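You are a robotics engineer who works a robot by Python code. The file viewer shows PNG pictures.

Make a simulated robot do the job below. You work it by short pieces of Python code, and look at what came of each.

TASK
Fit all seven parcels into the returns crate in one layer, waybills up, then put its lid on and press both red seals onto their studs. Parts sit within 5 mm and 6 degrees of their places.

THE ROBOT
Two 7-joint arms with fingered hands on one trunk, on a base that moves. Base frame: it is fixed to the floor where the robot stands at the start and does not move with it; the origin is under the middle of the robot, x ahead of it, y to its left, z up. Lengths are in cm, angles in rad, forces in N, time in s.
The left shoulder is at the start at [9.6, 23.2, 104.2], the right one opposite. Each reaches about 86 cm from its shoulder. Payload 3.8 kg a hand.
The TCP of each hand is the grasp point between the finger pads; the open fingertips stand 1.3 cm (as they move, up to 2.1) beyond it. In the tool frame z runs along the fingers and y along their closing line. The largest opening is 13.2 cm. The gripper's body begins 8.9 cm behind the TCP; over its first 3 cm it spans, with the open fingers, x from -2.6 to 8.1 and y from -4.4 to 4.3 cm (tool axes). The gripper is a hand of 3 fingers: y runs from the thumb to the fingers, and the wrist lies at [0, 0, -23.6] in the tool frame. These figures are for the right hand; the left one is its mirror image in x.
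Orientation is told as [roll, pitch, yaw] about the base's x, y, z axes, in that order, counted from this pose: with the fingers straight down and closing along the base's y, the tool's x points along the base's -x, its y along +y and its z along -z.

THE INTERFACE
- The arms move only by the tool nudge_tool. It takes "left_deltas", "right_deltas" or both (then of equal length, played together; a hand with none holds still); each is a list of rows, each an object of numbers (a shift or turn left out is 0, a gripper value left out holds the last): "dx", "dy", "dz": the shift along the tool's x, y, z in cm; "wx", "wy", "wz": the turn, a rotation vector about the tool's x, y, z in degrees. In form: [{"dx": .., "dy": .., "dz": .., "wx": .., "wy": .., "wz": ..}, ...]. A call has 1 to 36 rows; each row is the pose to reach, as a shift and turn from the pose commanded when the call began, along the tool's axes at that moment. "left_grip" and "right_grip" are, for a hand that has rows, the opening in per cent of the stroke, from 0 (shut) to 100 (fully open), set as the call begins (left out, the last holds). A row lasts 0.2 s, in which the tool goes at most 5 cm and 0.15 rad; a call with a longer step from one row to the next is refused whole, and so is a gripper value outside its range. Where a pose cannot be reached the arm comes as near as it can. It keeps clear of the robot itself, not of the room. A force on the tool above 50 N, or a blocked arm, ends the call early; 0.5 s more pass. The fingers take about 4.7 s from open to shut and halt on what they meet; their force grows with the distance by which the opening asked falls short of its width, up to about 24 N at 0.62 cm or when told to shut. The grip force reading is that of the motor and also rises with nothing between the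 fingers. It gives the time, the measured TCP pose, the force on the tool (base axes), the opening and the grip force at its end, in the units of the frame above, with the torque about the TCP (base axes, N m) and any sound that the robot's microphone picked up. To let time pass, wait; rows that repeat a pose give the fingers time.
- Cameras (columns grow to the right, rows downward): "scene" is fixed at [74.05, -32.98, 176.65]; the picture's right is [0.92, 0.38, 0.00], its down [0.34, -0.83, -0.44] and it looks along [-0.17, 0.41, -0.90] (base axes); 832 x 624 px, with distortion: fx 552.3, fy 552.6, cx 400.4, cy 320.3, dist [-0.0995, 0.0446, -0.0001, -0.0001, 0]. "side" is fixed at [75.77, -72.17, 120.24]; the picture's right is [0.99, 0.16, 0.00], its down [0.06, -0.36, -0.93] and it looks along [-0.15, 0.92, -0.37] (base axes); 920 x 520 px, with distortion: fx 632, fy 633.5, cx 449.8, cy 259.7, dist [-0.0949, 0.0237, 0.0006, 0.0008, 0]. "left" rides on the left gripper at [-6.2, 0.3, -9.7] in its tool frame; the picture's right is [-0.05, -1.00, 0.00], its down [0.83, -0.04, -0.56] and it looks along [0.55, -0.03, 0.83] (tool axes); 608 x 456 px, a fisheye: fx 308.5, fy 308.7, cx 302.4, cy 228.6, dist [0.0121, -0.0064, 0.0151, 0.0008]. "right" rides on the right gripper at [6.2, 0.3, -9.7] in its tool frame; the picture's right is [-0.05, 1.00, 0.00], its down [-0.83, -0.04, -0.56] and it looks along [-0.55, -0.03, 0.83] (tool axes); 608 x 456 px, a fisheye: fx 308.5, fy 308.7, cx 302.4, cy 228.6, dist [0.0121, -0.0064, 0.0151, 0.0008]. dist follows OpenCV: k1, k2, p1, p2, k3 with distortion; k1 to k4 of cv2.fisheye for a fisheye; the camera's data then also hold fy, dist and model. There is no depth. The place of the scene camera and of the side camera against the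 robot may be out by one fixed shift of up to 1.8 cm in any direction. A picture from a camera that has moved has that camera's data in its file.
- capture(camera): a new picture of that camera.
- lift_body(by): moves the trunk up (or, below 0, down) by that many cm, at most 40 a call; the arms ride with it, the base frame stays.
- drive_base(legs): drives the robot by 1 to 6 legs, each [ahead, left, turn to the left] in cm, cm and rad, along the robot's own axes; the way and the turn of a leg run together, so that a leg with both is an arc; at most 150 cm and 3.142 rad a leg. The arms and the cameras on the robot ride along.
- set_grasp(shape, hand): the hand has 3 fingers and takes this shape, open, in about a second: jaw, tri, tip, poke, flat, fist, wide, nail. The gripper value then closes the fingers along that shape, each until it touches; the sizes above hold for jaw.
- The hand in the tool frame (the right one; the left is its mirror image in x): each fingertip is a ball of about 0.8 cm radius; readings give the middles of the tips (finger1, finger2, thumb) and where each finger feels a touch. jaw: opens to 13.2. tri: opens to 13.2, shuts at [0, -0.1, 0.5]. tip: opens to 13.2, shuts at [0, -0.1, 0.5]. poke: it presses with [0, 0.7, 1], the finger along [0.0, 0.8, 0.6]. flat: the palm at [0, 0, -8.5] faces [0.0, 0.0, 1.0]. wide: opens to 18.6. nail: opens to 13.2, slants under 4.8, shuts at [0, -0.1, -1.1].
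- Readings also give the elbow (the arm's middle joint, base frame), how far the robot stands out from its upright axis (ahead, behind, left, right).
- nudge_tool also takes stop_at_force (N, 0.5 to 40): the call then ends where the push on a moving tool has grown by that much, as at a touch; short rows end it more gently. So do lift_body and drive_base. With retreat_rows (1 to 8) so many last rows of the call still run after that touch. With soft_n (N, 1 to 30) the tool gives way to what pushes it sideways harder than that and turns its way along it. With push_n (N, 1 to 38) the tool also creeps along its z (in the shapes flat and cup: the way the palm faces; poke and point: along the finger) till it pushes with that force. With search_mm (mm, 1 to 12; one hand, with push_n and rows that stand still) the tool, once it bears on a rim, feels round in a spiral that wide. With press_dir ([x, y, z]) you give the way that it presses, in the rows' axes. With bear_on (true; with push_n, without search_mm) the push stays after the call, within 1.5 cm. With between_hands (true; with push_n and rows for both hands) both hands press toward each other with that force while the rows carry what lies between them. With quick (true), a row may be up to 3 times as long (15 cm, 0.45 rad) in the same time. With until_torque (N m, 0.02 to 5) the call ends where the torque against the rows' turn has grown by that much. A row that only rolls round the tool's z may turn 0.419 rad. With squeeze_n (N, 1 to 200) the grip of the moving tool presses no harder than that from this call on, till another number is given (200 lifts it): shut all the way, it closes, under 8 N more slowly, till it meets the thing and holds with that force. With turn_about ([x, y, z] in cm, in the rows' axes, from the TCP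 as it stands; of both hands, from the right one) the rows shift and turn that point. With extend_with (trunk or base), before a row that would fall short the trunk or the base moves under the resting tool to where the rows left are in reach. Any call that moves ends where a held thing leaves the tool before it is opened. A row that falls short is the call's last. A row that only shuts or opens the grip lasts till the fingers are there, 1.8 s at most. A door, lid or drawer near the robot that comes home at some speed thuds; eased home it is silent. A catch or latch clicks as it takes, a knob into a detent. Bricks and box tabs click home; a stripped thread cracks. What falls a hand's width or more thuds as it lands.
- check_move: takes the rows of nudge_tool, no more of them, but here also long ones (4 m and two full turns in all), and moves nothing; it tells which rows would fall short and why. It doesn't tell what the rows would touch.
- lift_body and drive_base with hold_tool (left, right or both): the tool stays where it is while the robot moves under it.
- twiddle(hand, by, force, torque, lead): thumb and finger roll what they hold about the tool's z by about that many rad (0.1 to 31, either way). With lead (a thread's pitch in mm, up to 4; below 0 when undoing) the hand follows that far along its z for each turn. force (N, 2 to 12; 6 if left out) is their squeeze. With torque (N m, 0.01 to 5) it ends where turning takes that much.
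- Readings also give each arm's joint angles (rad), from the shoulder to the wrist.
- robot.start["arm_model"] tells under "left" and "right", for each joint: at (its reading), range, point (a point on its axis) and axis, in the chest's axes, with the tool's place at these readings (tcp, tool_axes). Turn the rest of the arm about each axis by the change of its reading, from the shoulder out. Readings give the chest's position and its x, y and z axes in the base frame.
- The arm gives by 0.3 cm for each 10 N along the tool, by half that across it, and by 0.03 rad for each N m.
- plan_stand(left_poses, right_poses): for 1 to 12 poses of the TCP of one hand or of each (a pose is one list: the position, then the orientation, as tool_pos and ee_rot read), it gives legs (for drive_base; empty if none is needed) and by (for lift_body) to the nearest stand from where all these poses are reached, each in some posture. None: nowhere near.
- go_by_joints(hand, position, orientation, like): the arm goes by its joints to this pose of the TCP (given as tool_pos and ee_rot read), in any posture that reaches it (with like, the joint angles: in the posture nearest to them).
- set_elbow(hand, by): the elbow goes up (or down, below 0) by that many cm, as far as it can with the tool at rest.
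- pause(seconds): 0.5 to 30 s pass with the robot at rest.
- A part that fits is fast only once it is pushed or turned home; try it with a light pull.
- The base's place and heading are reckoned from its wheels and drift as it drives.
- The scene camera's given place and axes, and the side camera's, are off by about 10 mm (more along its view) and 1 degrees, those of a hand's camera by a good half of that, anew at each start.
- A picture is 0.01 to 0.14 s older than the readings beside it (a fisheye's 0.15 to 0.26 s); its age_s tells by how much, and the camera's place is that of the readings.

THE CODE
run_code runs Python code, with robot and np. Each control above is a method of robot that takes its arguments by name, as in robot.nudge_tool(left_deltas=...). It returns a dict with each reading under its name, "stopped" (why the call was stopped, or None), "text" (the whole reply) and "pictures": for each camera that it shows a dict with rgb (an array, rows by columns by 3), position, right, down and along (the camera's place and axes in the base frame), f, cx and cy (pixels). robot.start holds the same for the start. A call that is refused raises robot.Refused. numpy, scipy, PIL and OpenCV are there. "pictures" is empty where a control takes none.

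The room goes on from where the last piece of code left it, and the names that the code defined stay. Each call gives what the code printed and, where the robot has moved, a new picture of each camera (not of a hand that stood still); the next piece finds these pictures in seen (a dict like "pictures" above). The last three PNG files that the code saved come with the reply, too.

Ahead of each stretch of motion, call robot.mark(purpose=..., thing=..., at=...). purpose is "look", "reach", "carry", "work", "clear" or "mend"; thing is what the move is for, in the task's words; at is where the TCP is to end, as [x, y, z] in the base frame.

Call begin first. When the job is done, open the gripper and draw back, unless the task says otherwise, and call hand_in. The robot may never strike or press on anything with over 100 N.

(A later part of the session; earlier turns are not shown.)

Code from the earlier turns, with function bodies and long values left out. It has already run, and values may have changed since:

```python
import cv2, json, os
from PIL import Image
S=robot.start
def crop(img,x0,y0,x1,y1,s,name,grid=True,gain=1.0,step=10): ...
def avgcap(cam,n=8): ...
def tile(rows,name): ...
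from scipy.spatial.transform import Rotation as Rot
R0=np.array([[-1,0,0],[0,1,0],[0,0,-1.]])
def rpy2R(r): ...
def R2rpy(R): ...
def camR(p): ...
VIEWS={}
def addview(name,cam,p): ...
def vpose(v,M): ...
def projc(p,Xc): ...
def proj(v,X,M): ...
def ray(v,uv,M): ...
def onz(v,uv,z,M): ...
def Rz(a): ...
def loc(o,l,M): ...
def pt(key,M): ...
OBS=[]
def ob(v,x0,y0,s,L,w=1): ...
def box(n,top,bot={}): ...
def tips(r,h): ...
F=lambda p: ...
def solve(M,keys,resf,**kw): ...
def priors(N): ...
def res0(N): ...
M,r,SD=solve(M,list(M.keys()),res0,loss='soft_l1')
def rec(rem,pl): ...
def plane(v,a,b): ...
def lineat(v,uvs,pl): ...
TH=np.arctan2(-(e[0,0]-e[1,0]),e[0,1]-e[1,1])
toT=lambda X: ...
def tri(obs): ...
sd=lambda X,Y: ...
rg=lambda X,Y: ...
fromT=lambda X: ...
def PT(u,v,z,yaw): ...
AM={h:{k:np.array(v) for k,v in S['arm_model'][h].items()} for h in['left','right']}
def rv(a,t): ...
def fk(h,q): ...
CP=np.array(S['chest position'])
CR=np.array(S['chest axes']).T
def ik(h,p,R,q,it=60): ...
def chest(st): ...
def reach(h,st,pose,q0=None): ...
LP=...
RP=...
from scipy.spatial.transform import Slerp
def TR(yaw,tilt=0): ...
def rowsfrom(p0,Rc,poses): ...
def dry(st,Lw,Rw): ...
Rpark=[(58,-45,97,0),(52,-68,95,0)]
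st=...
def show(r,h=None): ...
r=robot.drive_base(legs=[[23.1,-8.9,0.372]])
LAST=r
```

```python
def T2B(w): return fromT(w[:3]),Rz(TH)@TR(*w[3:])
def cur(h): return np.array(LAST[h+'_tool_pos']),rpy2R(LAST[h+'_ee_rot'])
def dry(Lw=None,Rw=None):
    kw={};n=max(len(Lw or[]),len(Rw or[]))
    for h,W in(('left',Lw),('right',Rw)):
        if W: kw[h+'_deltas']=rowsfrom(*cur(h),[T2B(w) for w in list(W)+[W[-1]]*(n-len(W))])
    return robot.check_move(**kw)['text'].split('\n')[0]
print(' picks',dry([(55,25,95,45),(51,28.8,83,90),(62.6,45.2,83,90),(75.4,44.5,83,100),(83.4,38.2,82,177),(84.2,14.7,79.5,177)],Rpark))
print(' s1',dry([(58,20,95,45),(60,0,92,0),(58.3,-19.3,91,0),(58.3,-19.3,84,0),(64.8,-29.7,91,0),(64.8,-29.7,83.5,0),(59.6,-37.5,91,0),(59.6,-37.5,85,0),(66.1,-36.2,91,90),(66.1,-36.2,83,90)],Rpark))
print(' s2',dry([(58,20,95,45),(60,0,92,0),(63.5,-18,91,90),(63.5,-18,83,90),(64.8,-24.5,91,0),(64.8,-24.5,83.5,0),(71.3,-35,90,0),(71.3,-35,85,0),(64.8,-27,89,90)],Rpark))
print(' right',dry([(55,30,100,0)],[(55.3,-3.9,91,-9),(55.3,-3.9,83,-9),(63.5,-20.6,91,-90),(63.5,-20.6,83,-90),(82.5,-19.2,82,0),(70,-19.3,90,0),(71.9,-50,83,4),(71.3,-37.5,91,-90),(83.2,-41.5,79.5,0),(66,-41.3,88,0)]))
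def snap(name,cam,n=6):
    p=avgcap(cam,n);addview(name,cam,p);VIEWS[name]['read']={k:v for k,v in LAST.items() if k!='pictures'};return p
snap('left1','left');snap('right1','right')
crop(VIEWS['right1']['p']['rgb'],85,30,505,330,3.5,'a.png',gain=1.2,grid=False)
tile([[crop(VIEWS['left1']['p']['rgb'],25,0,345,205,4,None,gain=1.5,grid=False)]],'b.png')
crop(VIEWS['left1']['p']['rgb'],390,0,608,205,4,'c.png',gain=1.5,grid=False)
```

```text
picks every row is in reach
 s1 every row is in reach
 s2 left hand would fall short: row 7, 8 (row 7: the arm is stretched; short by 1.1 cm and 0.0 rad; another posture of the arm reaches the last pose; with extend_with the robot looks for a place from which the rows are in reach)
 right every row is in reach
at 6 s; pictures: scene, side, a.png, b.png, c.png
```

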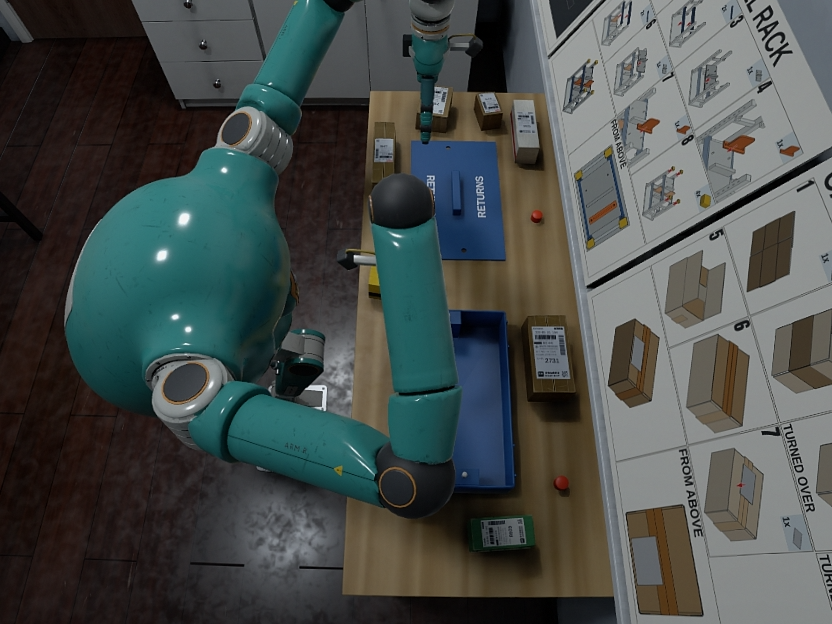

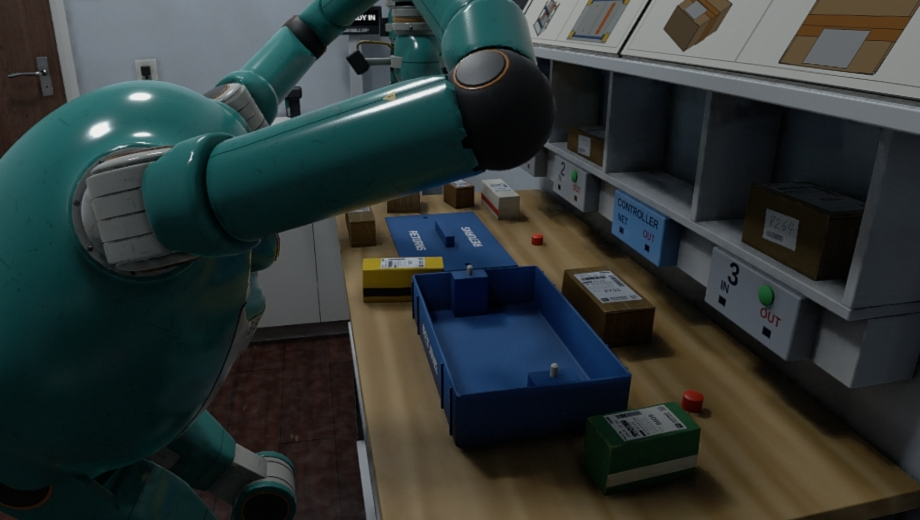

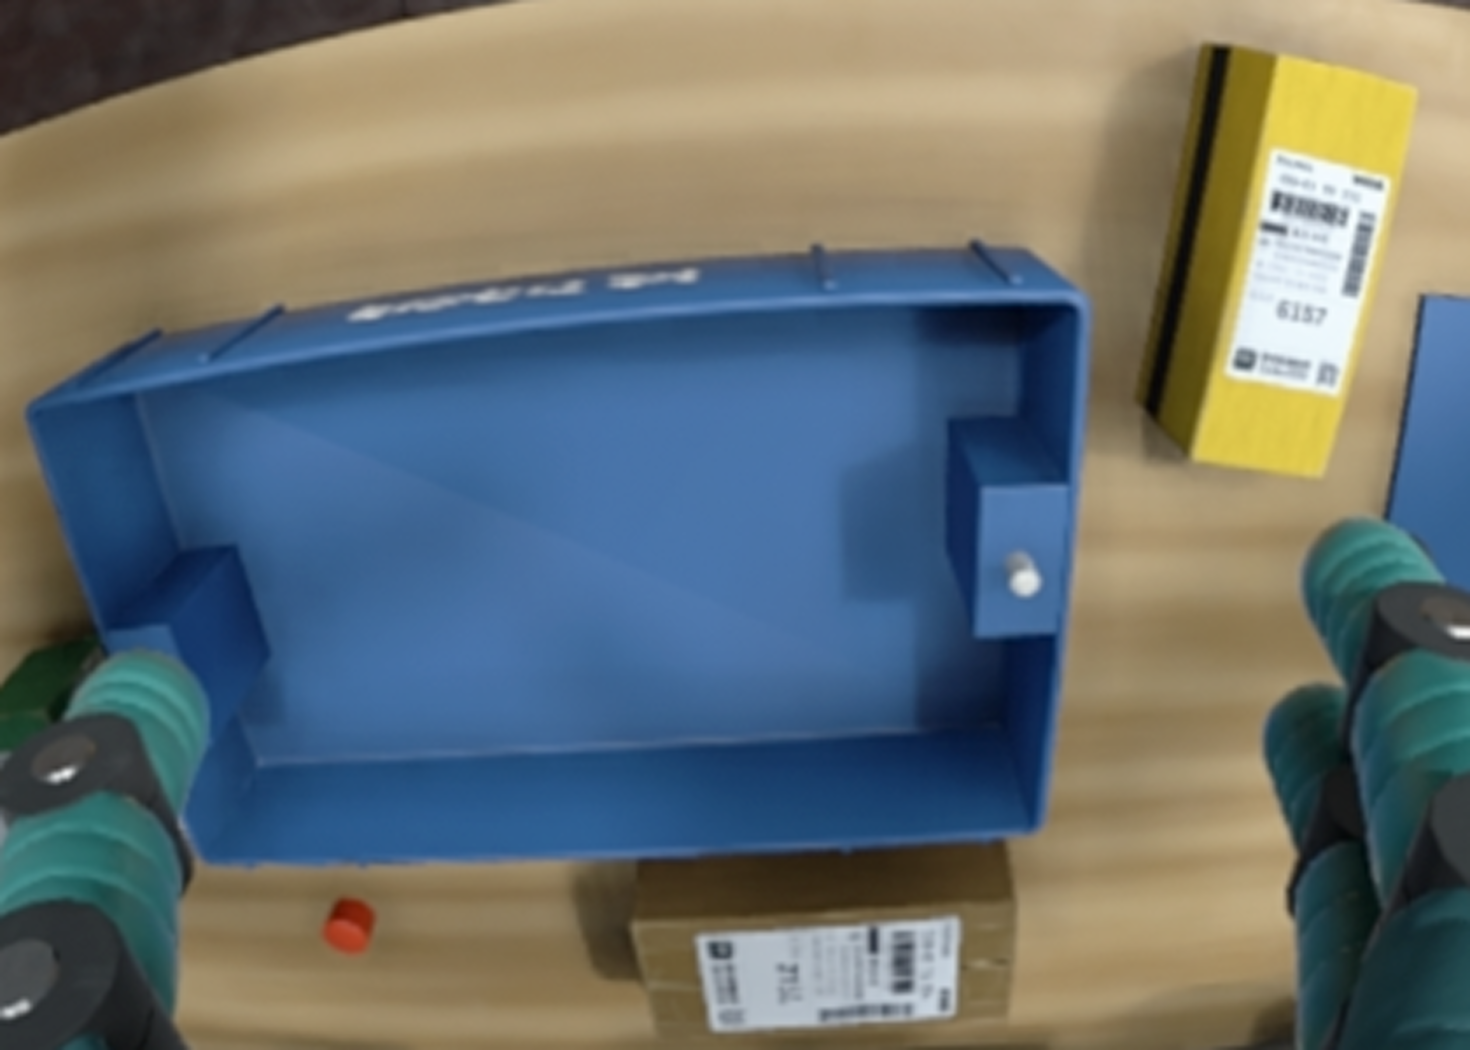

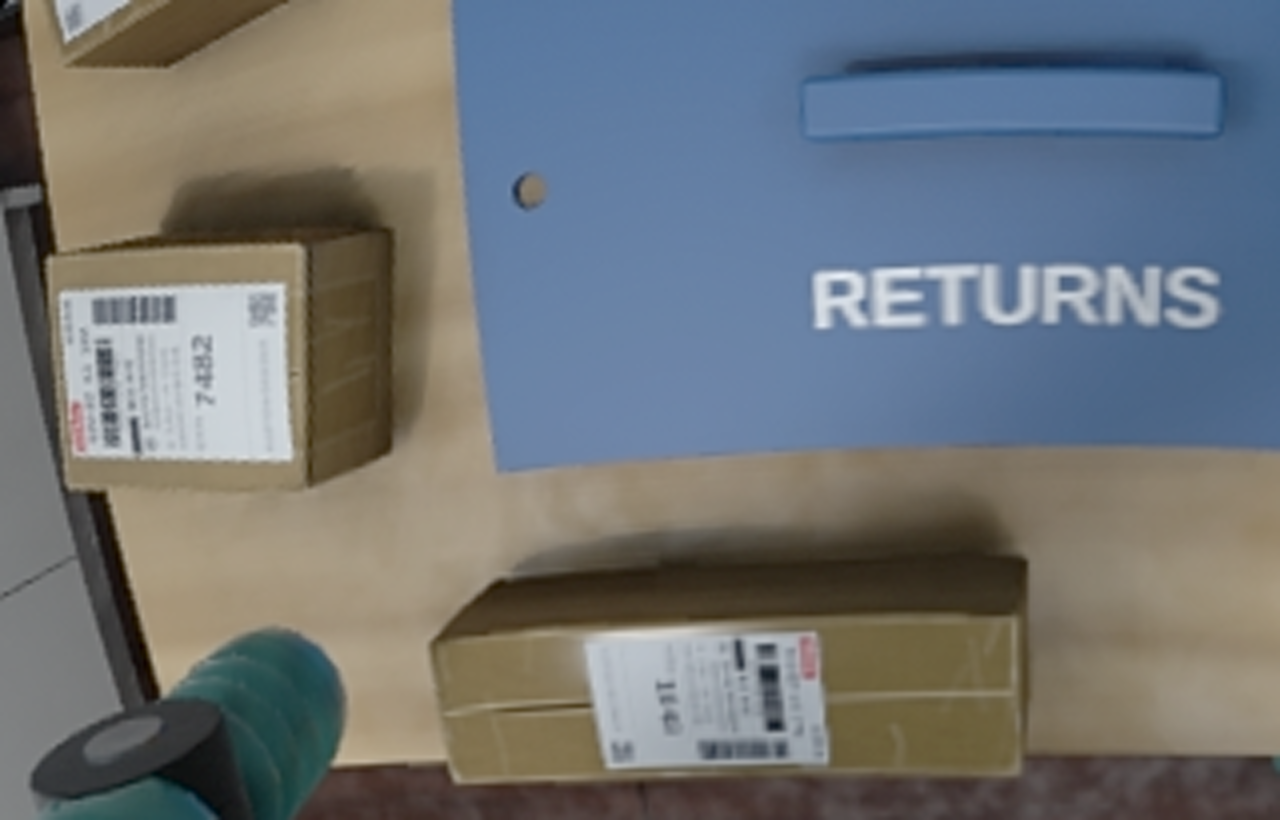

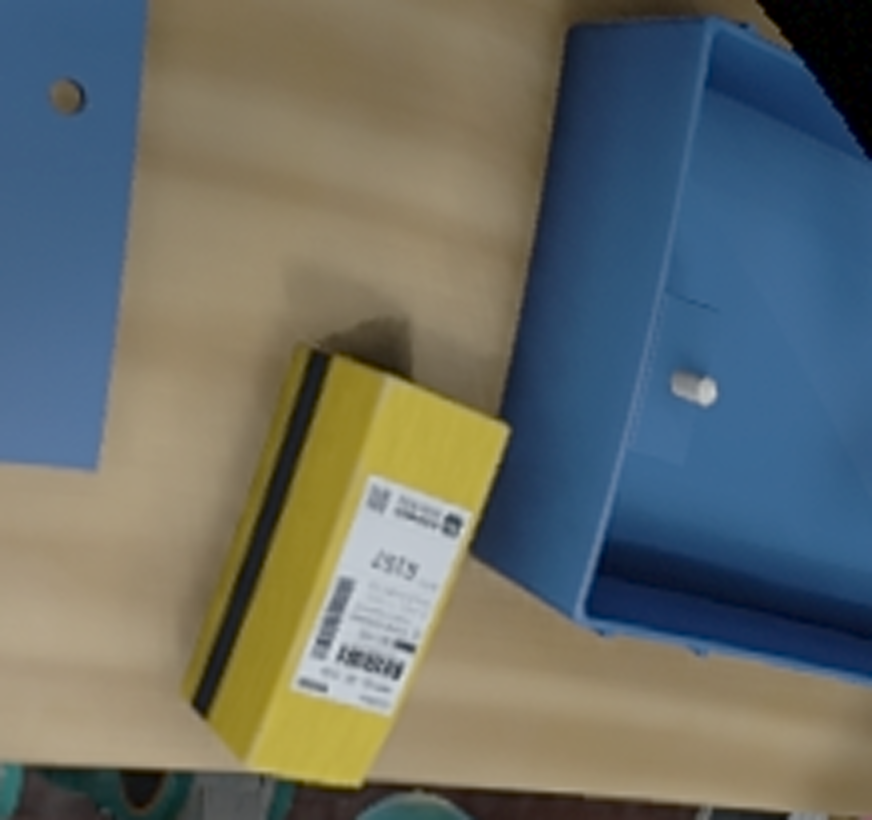

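```python
ob('right1',85,30,3.5,box('Y',{'--':(1277,54),'-+':(1419,87),'++':(1324,478),'+-':(1191,461)},{'--':(1201,43),'+-':(1136,402)})+box('b+',{'--':(981,486),'-+':(1066,484),'+-':(976,636),'++':(1057,632)},{'--':(948,421)})+box('ci',{'-+':(1079,305),'++':(1038,826)},{'++':(1003,724),'+-':(256,767)})+box('b-',{'-+':(168,625)},{'-+':(237,546),'++':(270,656)})+box('lid',{'--':(1424,295)})+[(('stud',1),(1026,584)),(('seal',2),(346,933))]+box('B',{'--':(632,920),'-+':(1016,900)})+box('co',{'--':(24,406),'+-':(201,863)}))
ob('left1',25,0,4,box('Q',{'++':(47,256),'+-':(305,243),'--':(307,489),'-+':(68,490)},{'+-':(393,228),'--':(392,451)})+box('L',{'++':(430,642),'+-':(1021,612),'--':(1021,776),'-+':(455,784)},{'++':(497,582),'+-':(1028,557)})+box('lid',{'-+':(498,472)})+[(('hole',1),(529,191))]+box('S',{'-+':(62,66)},{'-+':(168,66)})+box('hd',{'++':(799,78),'-+':(802,141),'--':(1225,136),'+-':(1226,72)}))
ob('left1',390,0,4,box('Y',{'++':(388,374),'+-':(511,426),'--':(362,787),'-+':(245,767)},{'++':(301,343),'-+':(181,697)})+box('lid',{'--':(97,471)})+[(('hole',-1),(68,96)),(('stud',1),(709,394))]+box('co',{'++':(709,16),'-+':(574,622)},{'++':(568,23)}))
PAR='LQSWYBG'
STATE={}   # name -> ('hand',h,key) | ('at',key,zoff) | None (unknown)
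for v in VIEWS: VIEWS[v]['state']={}
for c in['left','right']: VIEWS[c+'0']['read']=S
def odoT(M): o=M['odo'];return Rz(o[2]),np.array([o[0],o[1],0])
def vcorr(v,M,R,t):
    if 'v_'+v in M:
        e=M['v_'+v];dR=Rot.from_rotvec(e[3:]).as_matrix();c=np.array(VIEWS[v]['read'][VIEWS[v]['cam']+'_tool_pos'])
        t=c+dR@(t-c)+e[:3];R=dR@R
    if v in('left0','right0'): Ro,to=odoT(M);R=Ro@R;t=Ro@t+to
    return R,t
def vpose(v,M):
    V=VIEWS[v]; c=M['cam_'+V['cam']]
    return vcorr(v,M,V['R']@Rot.from_rotvec(c[3:6]).as_matrix(),V['t']+V['R']@c[:3])
def vtool(v,h,M):
    r=VIEWS[v]['read'];R,t=rpy2R(r[h+'_ee_rot']),np.array(r[h+'_tool_pos'])
    return vcorr(v,M,R,t) if VIEWS[v]['cam']==h else (R,t)
OWN=dict(ci='crate',co='crate',stud='crate',lid='lid',hole='lid',hd='lid');OWN['b+']=OWN['b-']='crate'
def owner(k): return k[0] if k[0] in list(PAR) else ('seal%d'%k[1] if k[0]=='seal' else OWN.get(k[0],k[0]))
def opose(n,v,M,state=None):
    s=(VIEWS[v]['state'] if state is None else state).get(n)
    if n=='fix': return odoT(M)
    if n=='fix1': return np.eye(3),np.zeros(3)
    if s is None: o=M[n];return Rz(o[2] if len(o)>2 else 0),np.array([o[0],o[1],M['zt'][0]])
    if s[0]=='at': o=M[s[1]];return Rz(o[2]),np.array([o[0],o[1],M['zt'][0]+(M['crate'][7] if n in list(PAR) else M['crate'][5] if n=='lid' else 0)])
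    if s[0]=='free': o=M[s[1]];return Rot.from_rotvec([o[3],o[4],0]).as_matrix()@Rz(o[5]),o[:3]
    if s[0]=='hand':
        R,t=vtool(v,s[1],M);o=M[s[2]];return R@Rot.from_rotvec(o[3:]).as_matrix()@s[3],t+R@o[:3]
def lpt(k,M):
    n=k[0]
    if n in('fix','fix1'): return k[1]
    if n in list(PAR): o=M[n];return (k[1]*o[3]/2,k[2]*o[4]/2,k[3]*o[5])
    c=M['crate'];b=M['blk'];l=M['lid']
    if n=='ci': return (k[1]*c[3]/2,k[2]*c[4]/2,c[5] if k[3] else c[7])
    if n=='co': return (k[1]*(c[3]/2+c[6]),k[2]*(c[4]/2+c[6]),c[5]*k[3])
    if n=='b+': return (b[0]+k[1]*b[2]/2,c[4]/2-(b[3] if k[2]<0 else 0),b[4] if k[3] else c[7])
    if n=='b-': return (b[1]+k[1]*b[2]/2,-c[4]/2+(b[3] if k[2]>0 else 0),b[4] if k[3] else c[7])
    if n=='stud': return (b[0] if k[1]>0 else b[1],k[1]*b[5],b[6])
    if n=='lid': return (k[1]*l[3]/2,k[2]*l[4]/2,l[5]*k[3])
    if n=='hole': return (l[6] if k[1]>0 else l[7],k[1]*l[8],l[5])
    if n=='hd': h=M['hd'];return (k[1]*h[0]/2,k[2]*h[1]/2,l[5]+k[3]*h[2])
    if n=='seal': return (0,0,M['sealh'][0])
def pts(keys,v,M):
    ps={};out=np.zeros((len(keys),3))
    for i,k in enumerate(keys):
        o=owner(k)
        if o not in ps: ps[o]=opose(o,v,M)
        out[i]=ps[o][0]@lpt(k,M)+ps[o][1]
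    return out
CY=[(-1,-1),(1,-1),(1,1),(-1,1)]
def bedges(n,top=True,bot=True,vert=True):
    E=[]
    for i in range(4):
        a,b=CY[i],CY[(i+1)%4]
        if top:E.append(((n,*a,1),(n,*b,1)))
        if bot:E.append(((n,*a,0),(n,*b,0)))
        if vert:E.append(((n,*a,0),(n,*a,1)))
    return E
ALLE=sum([bedges(n) for n in PAR],[])+bedges('co',vert=False)+bedges('ci',bot=False,vert=False)+[e for e in bedges('b+') if not(e[0][2]>0 and e[1][2]>0)]+[e for e in bedges('b-') if not(e[0][2]<0 and e[1][2]<0)]+bedges('lid',vert=False)+bedges('hd',bot=False,vert=False)
def solids(v,M):
    out=[];st=VIEWS[v]['state']
    for n in list(PAR)+['b+','b-','lid','hd']:
        if st.get(owner((n,)))=='?':continue
        out.append((*opose(owner((n,)),v,M),np.array(lpt((n,-1,-1,0),M)),np.array(lpt((n,1,1,1),M))))
    c=M['crate'];a,b,w=c[3]/2,c[4]/2,c[6];Rt=opose('crate',v,M)
    for lo,hi in[((-a-w,-b-w),(-a,b+w)),((a,-b-w),(a+w,b+w)),((-a,-b-w),(a,-b)),((-a,b),(a,b+w))]: out.append((*Rt,np.array([*lo,0]),np.array([*hi,c[5]])))
    out.append((*Rt,np.array([-a-w,-b-w,0]),np.array([a+w,b+w,c[7]])))
    return out
def visible(v,X,M,sol):
    _,t=vpose(v,M);vis=np.ones(len(X),bool)
    for R,o,lo,hi in sol:
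        a=(t-o)@R;d=(X-t)@R+1e-12;t1=(lo+0.01-a)/d;t2=(hi-0.01-a)/d
        tn=np.minimum(t1,t2).max(1);tf=np.maximum(t1,t2).min(1);vis&=~((tn<tf)&(tn<1)&(tf>0))
    return vis
def robotmask(v):
    V=VIEWS[v]
    if 'mask' in V:return V['mask']
    im=cv2.GaussianBlur(V['p']['rgb'],(0,0),1.0);hsv=cv2.cvtColor(im,cv2.COLOR_RGB2HSV)
    m=((hsv[...,0]>=80)&(hsv[...,0]<=97)&(hsv[...,1]>70)).astype(np.uint8)
    m=cv2.morphologyEx(m,cv2.MORPH_OPEN,np.ones((5,5),np.uint8))
    el=lambda k:cv2.getStructuringElement(cv2.MORPH_ELLIPSE,(k,k))
    if V['cam'] in('left','right'):
        m=cv2.dilate(cv2.morphologyEx(m,cv2.MORPH_CLOSE,el(61)),el(13))|(cv2.dilate(m,el(55))&cv2.dilate(cv2.morphologyEx(((hsv[...,1]<75)&(hsv[...,2]<95)).astype(np.uint8),cv2.MORPH_OPEN,el(5)),el(11)))
        yy,xx=np.mgrid[:m.shape[0],:m.shape[1]];m|=(np.hypot(xx-302,yy-228)>345).astype(np.uint8)
    else: m=cv2.dilate(m,el(9))
    V['mask']=m>0;return V['mask']
from scipy.ndimage import map_coordinates,gaussian_filter1d
EOBS={}
def findedges(v,M,rng=3.0,only=None,step=7,skip=()):
    V=VIEWS[v];im=V['p']['rgb'].astype(np.float32);H,Wd=im.shape[:2];sol=solids(v,M);mk=robotmask(v);out=[]
    Rc,tc=vpose(v,M)
    for ka,kb in ALLE:
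        o=owner(ka)
        if V['state'].get(o)=='?' or (only and o not in only) or ka[0] in skip or o in V.get('skip',()):continue
        A,B=pts([ka,kb],v,M)
        if ka[0] in('lid','co','ci'):
            Ro,to=opose(o,v,M);nr=Ro@np.array([(ka[1]+kb[1])/2,(ka[2]+kb[2])/2,0]);face=(tc-A)@nr>0
            if ka[0] in('lid','co') and face==bool(ka[3]):continue
            if ka[0]=='ci' and V['cam'] in('scene','side'):continue
        tt=np.linspace(0,1,201);X=A+np.outer(tt,B-A);ok=((X-tc)@Rc)[:,2]>1
        uv=proj(v,X,M);ln=np.linalg.norm(B-A)
        ok&=(uv[:,0]>6)&(uv[:,0]<Wd-7)&(uv[:,1]>6)&(uv[:,1]<H-7)&(tt*ln>0.45)&((1-tt)*ln>0.45)
        if not ok.any():continue
        s=np.r_[0,np.cumsum(np.linalg.norm(np.diff(uv,axis=0),axis=1))];ok&=np.r_[False,np.diff(s//step)>0]
        idx=np.where(ok)[0]
        if len(idx)==0:continue
        idx=idx[visible(v,X[idx],M,sol)&~mk[uv[idx,1].round().astype(int),uv[idx,0].round().astype(int)]]
        for i in idx:
            tg=uv[min(i+1,200)]-uv[i-1];tg/=np.linalg.norm(tg);n=np.array([-tg[1],tg[0]])
            d=np.arange(-rng-2,rng+2.01,0.25);G=uv[i]+d[:,None,None]*n+np.arange(-2.5,2.6,1)[None,:,None]*tg
            pr=np.stack([map_coordinates(im[...,c],[G[...,1],G[...,0]],order=1,mode='nearest').mean(1) for c in range(3)],1)
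            g=np.linalg.norm(gaussian_filter1d(pr,2.4,axis=0,order=1,mode='nearest'),axis=1)*4
            pk=[j for j in range(8,len(d)-8) if g[j]>=g[j-1] and g[j]>g[j+1] and g[j]>3.5]
            if not pk:continue
            j=max(pk,key=lambda j:np.sqrt(g[j])*np.exp(-0.5*(d[j]/(0.7*rng))**2))
            dd=d[j]+0.25*0.5*(g[j-1]-g[j+1])/(g[j-1]-2*g[j]+g[j+1])
            dist=np.linalg.norm(X[i]-tc);sg=np.hypot(0.5,0.05*V['p']['f']/dist)*(1.6 if g[j]<8 else 1)*(1.6 if ka[0] in('ci','hd') else 1)
            out.append((ka,kb,tt[i],uv[i]+dd*n,n,sg))
    keys=sorted({e[0] for e in out}|{e[1] for e in out});ix={k:i for i,k in enumerate(keys)}
    if out: EOBS[v]=dict(keys=keys,a=np.array([ix[e[0]] for e in out]),b=np.array([ix[e[1]] for e in out]),t=np.array([e[2] for e in out])[:,None],uv=np.array([e[3] for e in out]),n=np.array([e[4] for e in out]),sg=np.array([e[5] for e in out]))
    else: EOBS.pop(v,None)
    return len(out)
def eres(v,M):
    E=EOBS[v];Pk=pts(E['keys'],v,M);X=Pk[E['a']]*(1-E['t'])+Pk[E['b']]*E['t']
    return ((proj(v,X,M)-E['uv'])*E['n']).sum(1)/E['sg']
def vres(v,M):
    r=[]
    if v in EOBS:r.append(eres(v,M))
    O=[o for o in OBS if o[0]==v]
    if O: r.append(((proj(v,pts([o[1] for o in O],v,M),M)-np.array([o[2] for o in O]))*np.array([o[3] for o in O])[:,None]/0.5).ravel())
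    if 'v_'+v in M: r.append(M['v_'+v]/np.array([.05,.05,.05,.0012,.0012,.0012]))
    return np.concatenate(r) if r else np.zeros(0)
EXTRA=[]
def gprior(M):
    r=priors(M)+list(M['odo']/np.array([.5,.5,.01]))
    for f in EXTRA:r+=list(f(M))
    return np.array(r)
class Spy(dict):
    def __getitem__(s,k): s.used.add(k);return dict.__getitem__(s,k)
def fit(M,keys,views,it=4,extra=None):
    M={k:np.array(x,float) for k,x in M.items()};off=dict(zip(keys,np.cumsum([0]+[len(M[k]) for k in keys])));n=sum(len(M[k]) for k in keys)
    fs=[(lambda N,v=v:vres(v,N),True) for v in views]+[(gprior,False)]+([(extra,False)] if extra else[])
    for _ in range(it):
        Js=[];rs=[];rb=[]
        for f,rob in fs:
            sp=Spy(M);sp.used=set();r=np.asarray(f(sp));J=np.zeros((len(r),n))
            for k in keys:
                if k in sp.used:
                    for j in range(len(M[k])):
                        M[k][j]+=1e-5;J[:,off[k]+j]=(np.asarray(f(M))-r)/1e-5;M[k][j]-=1e-5
            Js.append(J);rs.append(r);rb.append(np.full(len(r),rob))
        J=np.vstack(Js);r=np.concatenate(rs);rb=np.concatenate(rb);dx=np.zeros(n)
        for q in range(8):
            e=r+J@dx;w=np.where(rb,1/np.sqrt(1+e**2) if q<3 else 1/(1+(e/1.5)**2),1)
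            Hh=J.T@(J*w[:,None])+1e-2*np.eye(n);dx=-np.linalg.solve(Hh,J.T@(w*r))
        for k in keys:M[k]+=dx[off[k]:off[k]+len(M[k])]
    sd=np.sqrt(np.diag(np.linalg.inv(Hh)));return M,{k:sd[off[k]:off[k]+len(M[k])] for k in keys}
def overlay(v,M,name=None,s=2,box=None,gain=1.4,extra=None):
    im=VIEWS[v]['p']['rgb'];x0,y0,x1,y1=box or(0,0,im.shape[1],im.shape[0]);c=crop(im,x0,y0,x1,y1,s,None,grid=False,gain=gain);sol=solids(v,M);Rc,tc=vpose(v,M)
    px=lambda uv:tuple(np.round((uv-[x0,y0]+0.5)*s-0.5).astype(int).tolist())
    for ka,kb in ALLE:
        if VIEWS[v]['state'].get(owner(ka))=='?':continue
        A,B=pts([ka,kb],v,M);X=A+np.outer(np.linspace(0,1,int(np.linalg.norm(B-A)*3)+2),B-A);X=X[visible(v,X,M,sol)&(((X-tc)@Rc)[:,2]>1)]
        if len(X):
            for uv in proj(v,X,M):cv2.circle(c,px(uv),1,(255,0,255),-1)
    if extra is not None:
        for uv in proj(v,extra,M):cv2.circle(c,px(uv),1,(0,255,0),-1)
    if name:Image.fromarray(c).save(name)
    return c
M['odo']=np.zeros(3)
for v in['left0','right0','left1','right1']:M['v_'+v]=np.zeros(6)
import time;t0=time.time()
M,SD=fit(M,list(M),list(VIEWS),3)
for rng in(2.5,1.8):
    print([findedges(v,M,rng) for v in VIEWS]);M,SD=fit(M,list(M),list(VIEWS),2)
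def rep(keys):
    for k in keys:
        x=M[k]
        if k.startswith(('cam','v_')) or k.endswith('_h'):print(k,x[:3],np.degrees(x[3:]),'sd',SD.get(k,np.zeros(3))[:3])
        elif k in list(PAR)+['crate','lid'] or k.endswith('_p'):print(k,toT([x[0],x[1],0])[0,:2],round(np.degrees(x[2]-TH),2),x[3:],'sd',SD.get(k,np.zeros(2))[:2])
        else:print(k,x,SD.get(k))
rep(M);print(time.time()-t0,{v:round(float(np.median(np.abs(vres(v,M)))),2) for v in VIEWS})
overlay('right1',M,'a.png',extra=tips(LAST,'right'));
```

```text
[390, 339, 172, 258, 335, 414]
[390, 337, 174, 254, 338, 411]
zt [78.27] [0.11]
sealh [1.5] [0.07]
hd [ 1.62 10.85  2.26] [0.03 0.06 0.04]
blk [-1.29  1.32  4.96  2.61  6.42 14.26  7.91] [0.02 0.02 0.03 0.02 0.03 0.05 0.05]
cam_scene [-0.83  0.17  0.9 ] [-0.12 -0.29  0.12] sd [0.23 0.15 0.27]
cam_side [-1.08  0.02  0.1 ] [ 0.08 -0.23 -0.02] sd [0.26 0.08 0.28]
cam_left [0.29 0.27 1.62] [0.03 0.3  0.56] sd [0.14 0.09 0.1 ]
cam_right [ 0.28 -0.46 -0.17] [-0.23  0.38 -0.1 ] sd [0.12 0.11 0.07]
L [50.19 29.25] 0.77 [ 4.7  17.66  5.32] sd [0.14 0.14]
Q [61.61 45.58] -9.28 [ 7.3  10.    5.16] sd [0.16 0.18]
S [74.43 45.12] 11.61 [4.64 7.32 4.95] sd [0.15 0.2 ]
W [82.59 38.88] -0.32 [ 4.73 15.17  5.06] sd [0.14 0.21]
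Y [54.75 -3.43] -8.42 [12.48  4.73  5.52] sd [0.1 0.1]
B [ 81.97 -18.48] 0.26 [ 7.31 15.08  5.43] sd [0.14 0.12]
G [ 71.67 -49.43] 4.3 [9.89 4.7  5.54] sd [0.19 0.14]
crate [ 64.45 -26.54] -0.67 [18.47 31.47  6.54  0.23  0.36] sd [0.13 0.11]
lid [66.17 20.82] 0.23 [19.94 32.96  0.37 -1.3   1.3  14.28] sd [0.11 0.13]
seal1 [72.21 44.79] [0.14 0.21]
seal2 [92.1  -7.86] [0.19 0.14]
odo [-0.65 -0.01  0.01] [0.09 0.11 0.  ]
v_left0 [-0.01 -0.02 -0.01] [-0.01 -0.06  0.05] sd [0.05 0.05 0.04]
v_right0 [-0.02  0.03  0.01] [ 0.01  0.06 -0.04] sd [0.05 0.05 0.04]
v_left1 [-0.01  0.02  0.  ] [-0.02  0.04 -0.07] sd [0.05 0.05 0.04]
v_right1 [ 0.02 -0.02 -0.02] [ 0.01 -0.08  0.06] sd [0.05 0.05 0.04]
2.510082960128784 {'scene0': 0.39, 'side0': 0.43, 'left0': 0.41, 'right0': 0.34, 'left1': 0.35, 'right1': 0.36}
at 6 s; pictures: a.png
```

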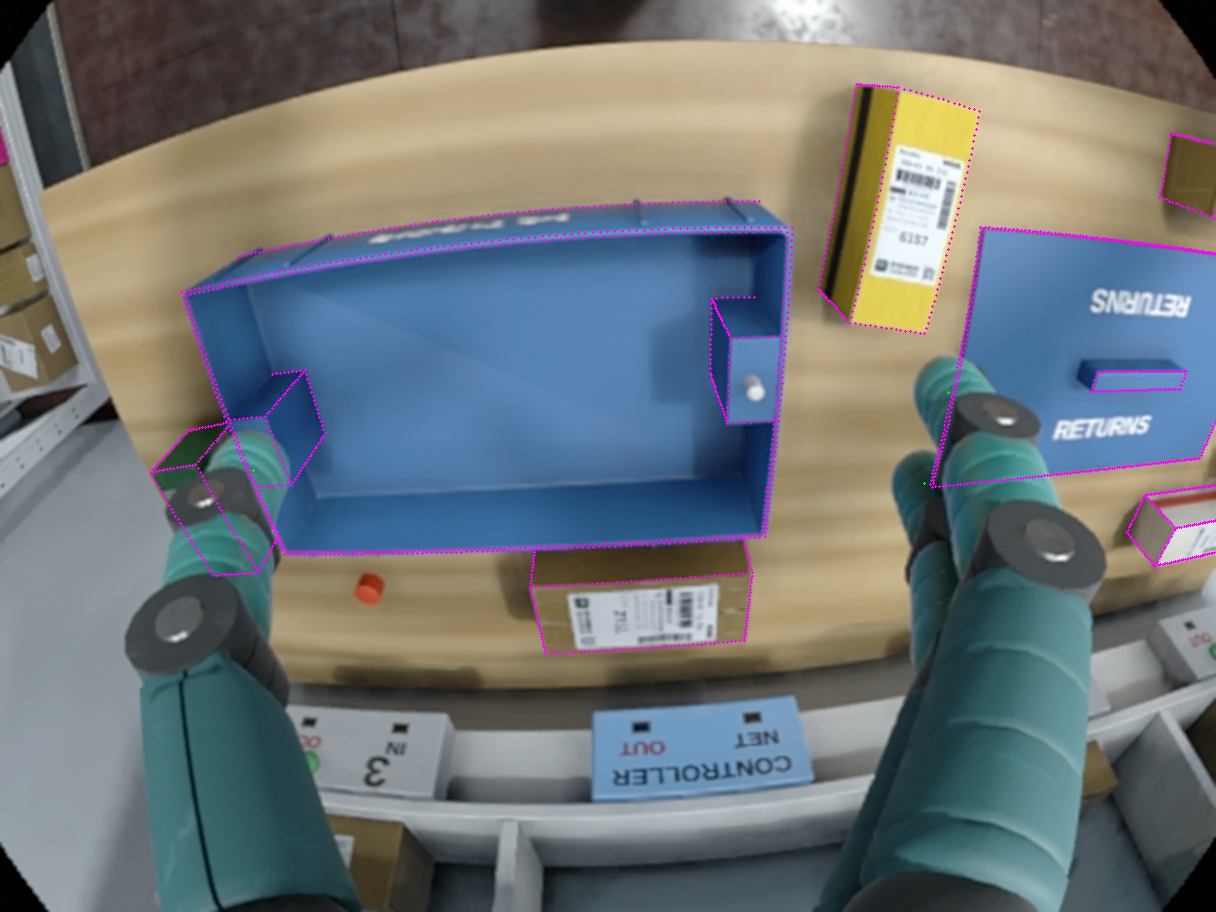

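```python
TOBS=[]
M['tipr']=np.array([0.8,0.8,0.9])
def camtool(h,M):
    V=VIEWS[h+'1'];r=V['read'];Rt,tt=rpy2R(r[h+'_ee_rot']),np.array(r[h+'_tool_pos'])
    return CT[h][0]@Rot.from_rotvec(M['cam_'+h][3:]).as_matrix(),CT[h][1]+CT[h][0]@M['cam_'+h][:3]
CT={}
for h in['left','right']:
    for v in(h+'0',h+'1'):
        V=VIEWS[v];r=V['read'];Rt,tt=rpy2R(r[h+'_ee_rot']),np.array(r[h+'_tool_pos'])
        CT[h]=(Rt.T@V['R'],Rt.T@(V['t']-tt));print(v,CT[h][1].round(3).tolist(),CT[h][0].T.round(4).tolist())
def findtips(v,T=None,rng=7,which=(0,1,2)):
    V=VIEWS[v];h=V['cam'];T=np.array(V['read'][h+'_fingertips']) if T is None else T;R,t=camtool(h,M);im=V['p']['rgb'].astype(np.float32)
    TOBS[:]=[o for o in TOBS if o[0]!=v]
    for i in which:
        c=T[i];a=c-t;dist=np.linalg.norm(a);a/=dist;e1=np.array([0,0,1.])-a*a[2];e1/=np.linalg.norm(e1);e2=np.cross(a,e1)
        if e2[1]*c[1]>0:e2=-e2
        for ph in np.radians(np.arange(-10 if i==1 else -50,81,15)):
            uv=projc(V['p'],((c+M['tipr'][i]*(np.cos(ph)*e1+np.sin(ph)*e2)-t)@R)[None])[0];n=uv-projc(V['p'],((c-t)@R)[None])[0];n/=np.linalg.norm(n)
            d=np.arange(-rng-2,rng+2.01,.25);G=uv+d[:,None]*n
            pr=np.stack([map_coordinates(im[...,k],[G[:,1],G[:,0]],order=1,mode='nearest') for k in range(3)],1)
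            g=np.linalg.norm(gaussian_filter1d(pr,3,axis=0,order=1,mode='nearest'),axis=1);j=8+np.argmax(g[8:-8])
            if g[j]*4>4:TOBS.append((v,h,i,c,np.cos(ph)*e1+np.sin(ph)*e2,uv+d[j]*n,n))
def tipres(M):
    ct={h:camtool(h,M) for h in CT};r=[]
    for v,h,i,c,e,uv,n in TOBS:
        x=(projc(VIEWS[v]['p'],((c+M['tipr'][i]*e-ct[h][1])@ct[h][0])[None])[0]-uv)@n/1.5;r.append(x/(1+x*x)**0.3)
    return r+list((M['tipr']-[.8,.8,.9])/0.05)
EXTRA[:]=[tipres]
TN={'right':np.array([[1.2,7.42,.48],[-1.2,7.42,.48],[0,-7.5,.4]]),'left':np.array([[-1.2,7.42,.48],[1.2,7.42,.48],[0,-7.5,.4]])}
for rng in(7,3):
    for v in['left0','left1','right0','right1']:findtips(v,TN[VIEWS[v]['cam']],rng)
    print(np.array(tipres(M)))
    M,SD=fit(M,list(M),list(VIEWS),2)
rep([k for k in M if not k.startswith('v_')])
```

```text
left0 [-6.241, 0.358, -9.71] [[-0.0491, -0.9988, -0.0024], [0.8309, -0.0395, -0.5549], [0.5542, -0.0293, 0.8319]]
left1 [-6.16, 0.294, -9.576] [[-0.0535, -0.9986, -0.0018], [0.8308, -0.0435, -0.5549], [0.554, -0.0312, 0.8319]]
right0 [6.09, 0.274, -9.694] [[-0.0525, 0.9986, 0.0004], [-0.8299, -0.0434, -0.5563], [-0.5555, -0.0295, 0.831]]
right1 [6.204, 0.33, -9.72] [[-0.0536, 0.9986, -0.0021], [-0.8308, -0.0458, -0.5547], [-0.554, -0.028, 0.832]]
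[ 1.58  1.23  0.98  0.6  -0.32 -0.98 -1.33 -1.38 -1.54 -0.32 -0.81 -0.9  -1.12 -1.29 -1.29 -1.42  1.33  1.58  1.74  1.8   1.8   1.77  1.71  1.68  1.54  1.58  1.29  0.98
  0.6  -0.47 -0.98 -1.23 -1.38 -1.54 -0.17 -0.81 -0.9  -1.12 -1.29 -1.33 -1.42  0.47  0.17  0.   -1.5   1.77  1.77  1.68  1.61  1.54  0.98  1.12  1.18  1.12  1.05  1.12
 -0.6  -1.29 -1.54  0.32  0.9   0.9   1.05  1.05  1.05  0.9   0.47  0.32  0.    0.   -0.17 -0.32 -0.47 -0.17 -0.32  1.23  1.18  1.18  1.12  1.23  1.12  1.05  0.9   0.71
  0.71  0.81  0.81  0.98  0.98  0.9   0.81 -1.71 -1.77 -1.83 -0.47  0.   -0.17 -0.32 -0.17 -0.81  0.    0.    0.  ]
[-0.17  0.17  0.32  0.17  0.   -0.17 -0.32 -0.17 -0.6  -0.81 -0.32  0.17  0.    0.47  0.6   0.47  0.47  0.47  0.71  0.71  0.6   0.47  0.17  0.32  0.    0.    0.17  0.32
  0.17 -0.17 -0.17  0.   -0.32 -0.6  -0.81 -0.32  0.17  1.12  0.32  0.6   0.47 -0.81 -0.98  0.71  0.71  0.47  0.32  0.17  0.17 -0.17  0.    0.17  0.    0.   -0.17  0.
 -1.23 -0.9  -1.23 -0.6   0.    0.17  0.47  0.47  0.6   0.17  0.    0.   -0.17 -0.17  0.    0.    0.    0.17  0.17  0.6   0.47  0.17  0.    0.17  0.   -0.17 -0.32 -0.6
 -0.17  0.   -0.17  0.17  0.32  0.32  0.17 -0.17 -0.32 -0.17 -0.32  0.    0.17  0.    0.17 -0.47 -1.37 -0.74 -0.02]
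zt [78.04] [0.06]
sealh [1.51] [0.07]
hd [ 1.63 10.91  2.28] [0.03 0.06 0.04]
blk [-1.3   1.32  4.98  2.63  6.46 14.34  7.95] [0.02 0.02 0.02 0.02 0.02 0.04 0.05]
cam_scene [-0.84  0.15  0.52] [-0.17 -0.28  0.08] sd [0.17 0.13 0.16]
cam_side [-0.99  0.13 -0.32] [ 0.06 -0.25 -0.01] sd [0.15 0.06 0.17]
cam_left [0.05 0.15 1.65] [-0.02  0.34  0.57] sd [0.03 0.03 0.04]
cam_right [ 0.24 -0.48 -0.17] [-0.22  0.4  -0.15] sd [0.03 0.03 0.04]
L [50.16 29.48] 0.78 [ 4.73 17.74  5.34] sd [0.07 0.07]
Q [61.64 45.87] -9.27 [ 7.34 10.03  5.19] sd [0.08 0.1 ]
S [74.51 45.42] 11.73 [4.67 7.35 4.97] sd [0.08 0.12]
W [82.73 39.17] -0.28 [ 4.76 15.24  5.09] sd [0.08 0.13]
Y [54.76 -3.36] -8.41 [12.55  4.76  5.55] sd [0.05 0.05]
B [ 82.15 -18.48] 0.3 [ 7.35 15.16  5.45] sd [0.08 0.07]
G [ 71.79 -49.61] 4.32 [9.95 4.73 5.57] sd [0.1  0.09]
crate [ 64.52 -26.6 ] -0.64 [18.57 31.64  6.57  0.23  0.37] sd [0.07 0.06]
lid [66.23 21.02] 0.25 [20.05 33.11  0.37 -1.31  1.31 14.34] sd [0.06 0.06]
seal1 [72.29 45.02] [0.1  0.17]
seal2 [92.32 -7.91] [0.11 0.1 ]
odo [-0.74 -0.05  0.01] [0.06 0.09 0.  ]
tipr [0.75 0.76 0.89] [0.02 0.02 0.02]
at 6 s; pictures: none, as the robot has not moved
```

```python
for h,sg in(('left',-1),('right',1)):
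    Mx=np.array([[-0.0525,sg*0.9986,0],[-sg*0.8306,-0.0437,-0.555],[-sg*0.5543,-0.0292,0.8317]]).T;U,_,Vt=np.linalg.svd(Mx);CT[h]=(U@Vt,np.array([sg*6.18,0.31,-9.68]))
def fuse(v):
    V=VIEWS[v];h=V['cam'];r=dict(V['read']);Ra=camR(V['p'])@CT[h][0].T;ta=np.array(V['p']['position'])-Ra@CT[h][1]
    Rb,tb=rpy2R(r[h+'_ee_rot']),np.array(r[h+'_tool_pos']);R=Rot.from_matrix([Ra,Rb]).mean().as_matrix();t=(ta+tb)/2
    if np.linalg.norm(ta-tb)>0.3:print('pose mismatch',ta-tb)
    r[h+'_ee_rot']=R2rpy(R);r[h+'_tool_pos']=t;V['read']=r;V['R']=R@CT[h][0];V['t']=t+R@CT[h][1]
for v in['left0','left1','right0','right1']:fuse(v)
NV=[2]
def snap(cam,n=6):
    v=cam+str(NV[0]);NV[0]+=1;addview(v,cam,avgcap(cam,n));VIEWS[v]['read']={k:x for k,x in LAST.items() if k!='pictures'};VIEWS[v]['state']=dict(STATE)
    if cam in CT: fuse(v);M['v_'+v]=np.zeros(6)
    return v
def path(W,vmax=4.2,wmax=0.135,blend=3.0,n=None):
    # W: list of (p,R) from the present pose; corners rounded, eased ends
    Pp=np.array([w[0] for w in W]);Q=Rot.from_matrix([w[1] for w in W])
    seg=np.maximum(np.maximum(np.linalg.norm(np.diff(Pp,axis=0),axis=1),(Q[:-1].inv()*Q[1:]).magnitude()*vmax/wmax),1e-3);s=np.r_[0,np.cumsum(seg)];L=s[-1];sl=Slerp(s,Q)
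    if n is None: n=max(2,int(np.ceil(L/vmax+2)))
    k=np.arange(n)+0.5;vel=np.minimum(1,np.minimum(k,n-k)/2.0);ss=np.cumsum(vel)/vel.sum()*L;out=[]
    for x in ss:
        b=max(0,min(blend,x,L-x));xs=np.clip(x+np.linspace(-b,b,15),0,L)
        out.append((np.array([np.interp(xs,s,Pp[:,i]).mean() for i in range(3)]),sl(xs).mean().as_matrix()))
    return out
def brief(r,hs):
    for h in hs:
        R=Rz(-TH)@rpy2R(r[h+'_ee_rot'])
        print(f"t{r['time_s']} {h} T",toT(r[h+'_tool_pos'])[0],'rpy',np.degrees(R2rpy(R)),'F',toT(r[h+'_ft_force'])[0],'tq',r[h+'_wrist_torque'],'gap',r[h+'_finger_gap'],'ff',r[h+'_finger_force'],'elb',toT(r[h+'_elbow'])[0].round(0))
    std=set(S.keys())
    ex={k:v for k,v in r.items() if k not in std and k!='stops so far'}
    if ex or r['stopped']:print('   stopped:',r['stopped'],ex)
def go(left=None,right=None,lg=None,rg=None,hold=0,vmax=4.2,wmax=0.135,blend=3.0,check=False,**kw):
    global LAST
    Ws={h:[cur(h)]+[w if isinstance(w[0],np.ndarray) else T2B(w) for w in W] for h,W in(('left',left),('right',right)) if W}
    n=max(len(path(W,vmax,wmax,blend)) for W in Ws.values());a={}
    for h,W in Ws.items():
        ps=path(W,vmax,wmax,blend,n);a[h+'_deltas']=rowsfrom(*cur(h),ps+[ps[-1]]*hold)
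    if check: print(n,robot.check_move(**a)['text'].split('\n')[0]);return
    if lg is not None:a['left_grip']=float(lg)
    if rg is not None:a['right_grip']=float(rg)
    LAST=robot.nudge_tool(**a,**kw);brief(LAST,Ws);return LAST
def grip(h,g,n=1,**kw):
    global LAST
    LAST=robot.nudge_tool(**{h+'_deltas':[dict(dx=0.)]*n,h+'_grip':float(g)},**kw);brief(LAST,[h]);print('   tips',LAST[h+'_fingertips']);return LAST
pc=lambda cm:100*cm/13.2
def mark(purpose,thing,w): robot.mark(purpose=purpose,thing=thing,at=[round(float(a),2) for a in (w[0] if isinstance(w[0],np.ndarray) else fromT(w[:3]))])
hv=(50.16,29.48,87.5,90.8)
mark('reach','long brown parcel',hv)
go(left=[(51,28.5,93,75),hv],right=[(50,-45,98,-20),(39,-62,91,-40)],lg=pc(7.2))
print(LAST['left_joint angles'],LAST['right_joint angles'],LAST['left_fingertips'],LAST['chest position'])
```

```text
t9.4 left T [50.56 28.85 90.23] rpy [-0.11  0.06 83.17] F [ 0.88 -0.77  0.3 ] tq [-0.01, 0.0, 0.0] gap 7.32 ff 0.0 elb [ 24.  42. 110.]
t9.4 right T [ 41.56 -58.03  92.45] rpy [  0.23   0.17 -35.89] F [ 0.23  0.87 -0.5 ] tq [0.03, 0.02, -0.01] gap 13.2 ff 0.1 elb [ 15. -65. 104.]
   stopped: None {'right hand out of reach, approached as far as the arm can': 'row 12 (row 12: joint 2, 6 at its end (1 is at the shoulder); short by 0.7 cm and 0.017 rad)', "left joints allow a turn about the tool's z of": [3.491, -2.618], "right joints allow a turn about the tool's z of": [3.491, -2.443]}
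[2.264, 2.304, -1.496, 2.351, -1.229, 1.656, 0.449] [2.56, 2.56, -1.553, 2.36, 1.911, -1.969, -0.586] [[-1.21, 4.45, 0.46], [1.18, 4.38, 0.49], [0.11, -4.54, 0.55]] [26.68, -2.51, 102.82]
at 9 s; pictures: scene, right, left, side
```

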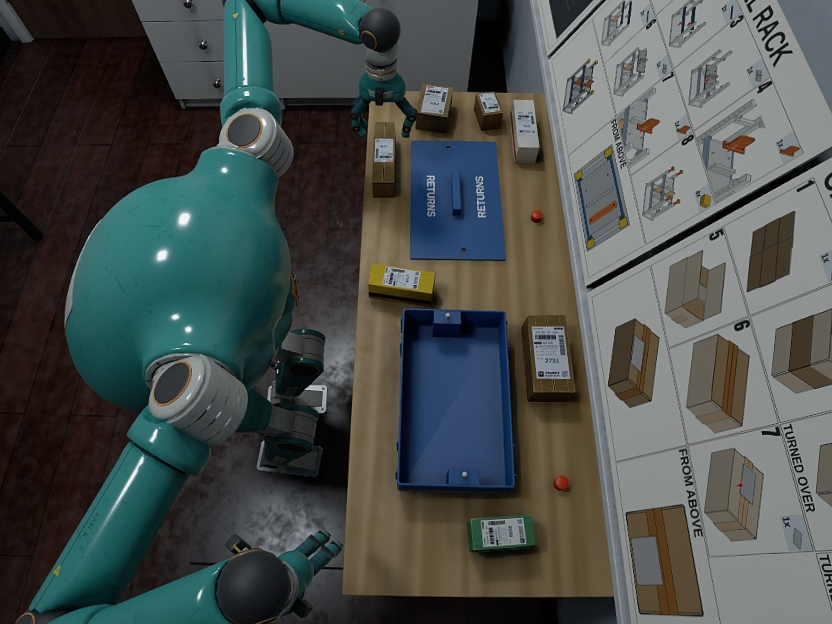

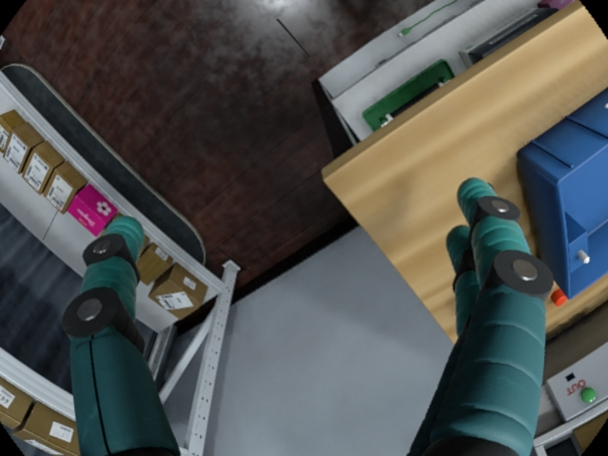

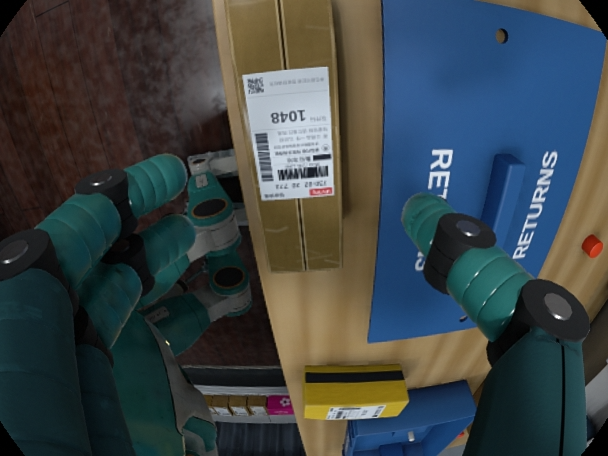

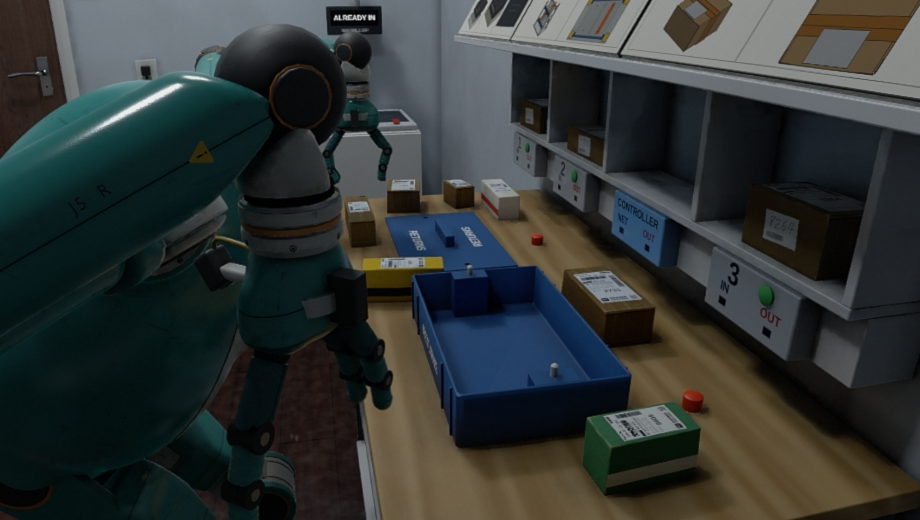

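```python
def update(vs,keys=None,rngs=(4,2.5,2),full=True):
    global M,SD
    for i,rng in enumerate(rngs):
        n=[findedges(v,M,rng) for v in vs]
        if full: M,SD=fit(M,list(M),list(VIEWS),1)
        else: M,s=fit(M,(keys or[])+['v_'+v for v in vs if 'v_'+v in M],vs,2);SD.update(s)
    print('edges',n,'med',[round(float(np.median(np.abs(vres(v,M)))),2) for v in vs])
v=snap('left');v2=snap('right');findtips(v,rng=3)
update([v,v2]);rep(['zt','cam_left','cam_right','L','Y','crate','lid','v_'+v,'v_'+v2])
overlay(v,M,'a.png',s=2,box=(150,0,608,456));
```

```text
edges [310, 63] med [0.26, 0.47]
zt [78.06] [0.05]
cam_left [0.09 0.12 1.73] [0.03 0.34 0.55] sd [0.03 0.02 0.03]
cam_right [ 0.27 -0.49 -0.21] [-0.3   0.43 -0.13] sd [0.03 0.03 0.04]
L [50.25 29.51] 0.75 [ 4.69 17.7   5.33] sd [0.04 0.05]
Y [54.83 -3.25] -8.42 [12.52  4.76  5.55] sd [0.04 0.04]
crate [ 64.59 -26.45] -0.64 [18.56 31.62  6.54  0.22  0.36] sd [0.05 0.05]
lid [66.28 21.07] 0.3 [20.03 33.03  0.39 -1.3   1.29 14.31] sd [0.04 0.05]
v_left2 [-0.   -0.03  0.04] [0.01 0.02 0.04] sd [0.04 0.04 0.03]
v_right3 [-0.03 -0.05  0.03] [ 0.   -0.02  0.02] sd [0.05 0.06 0.05]
at 9 s; pictures: a.png
```

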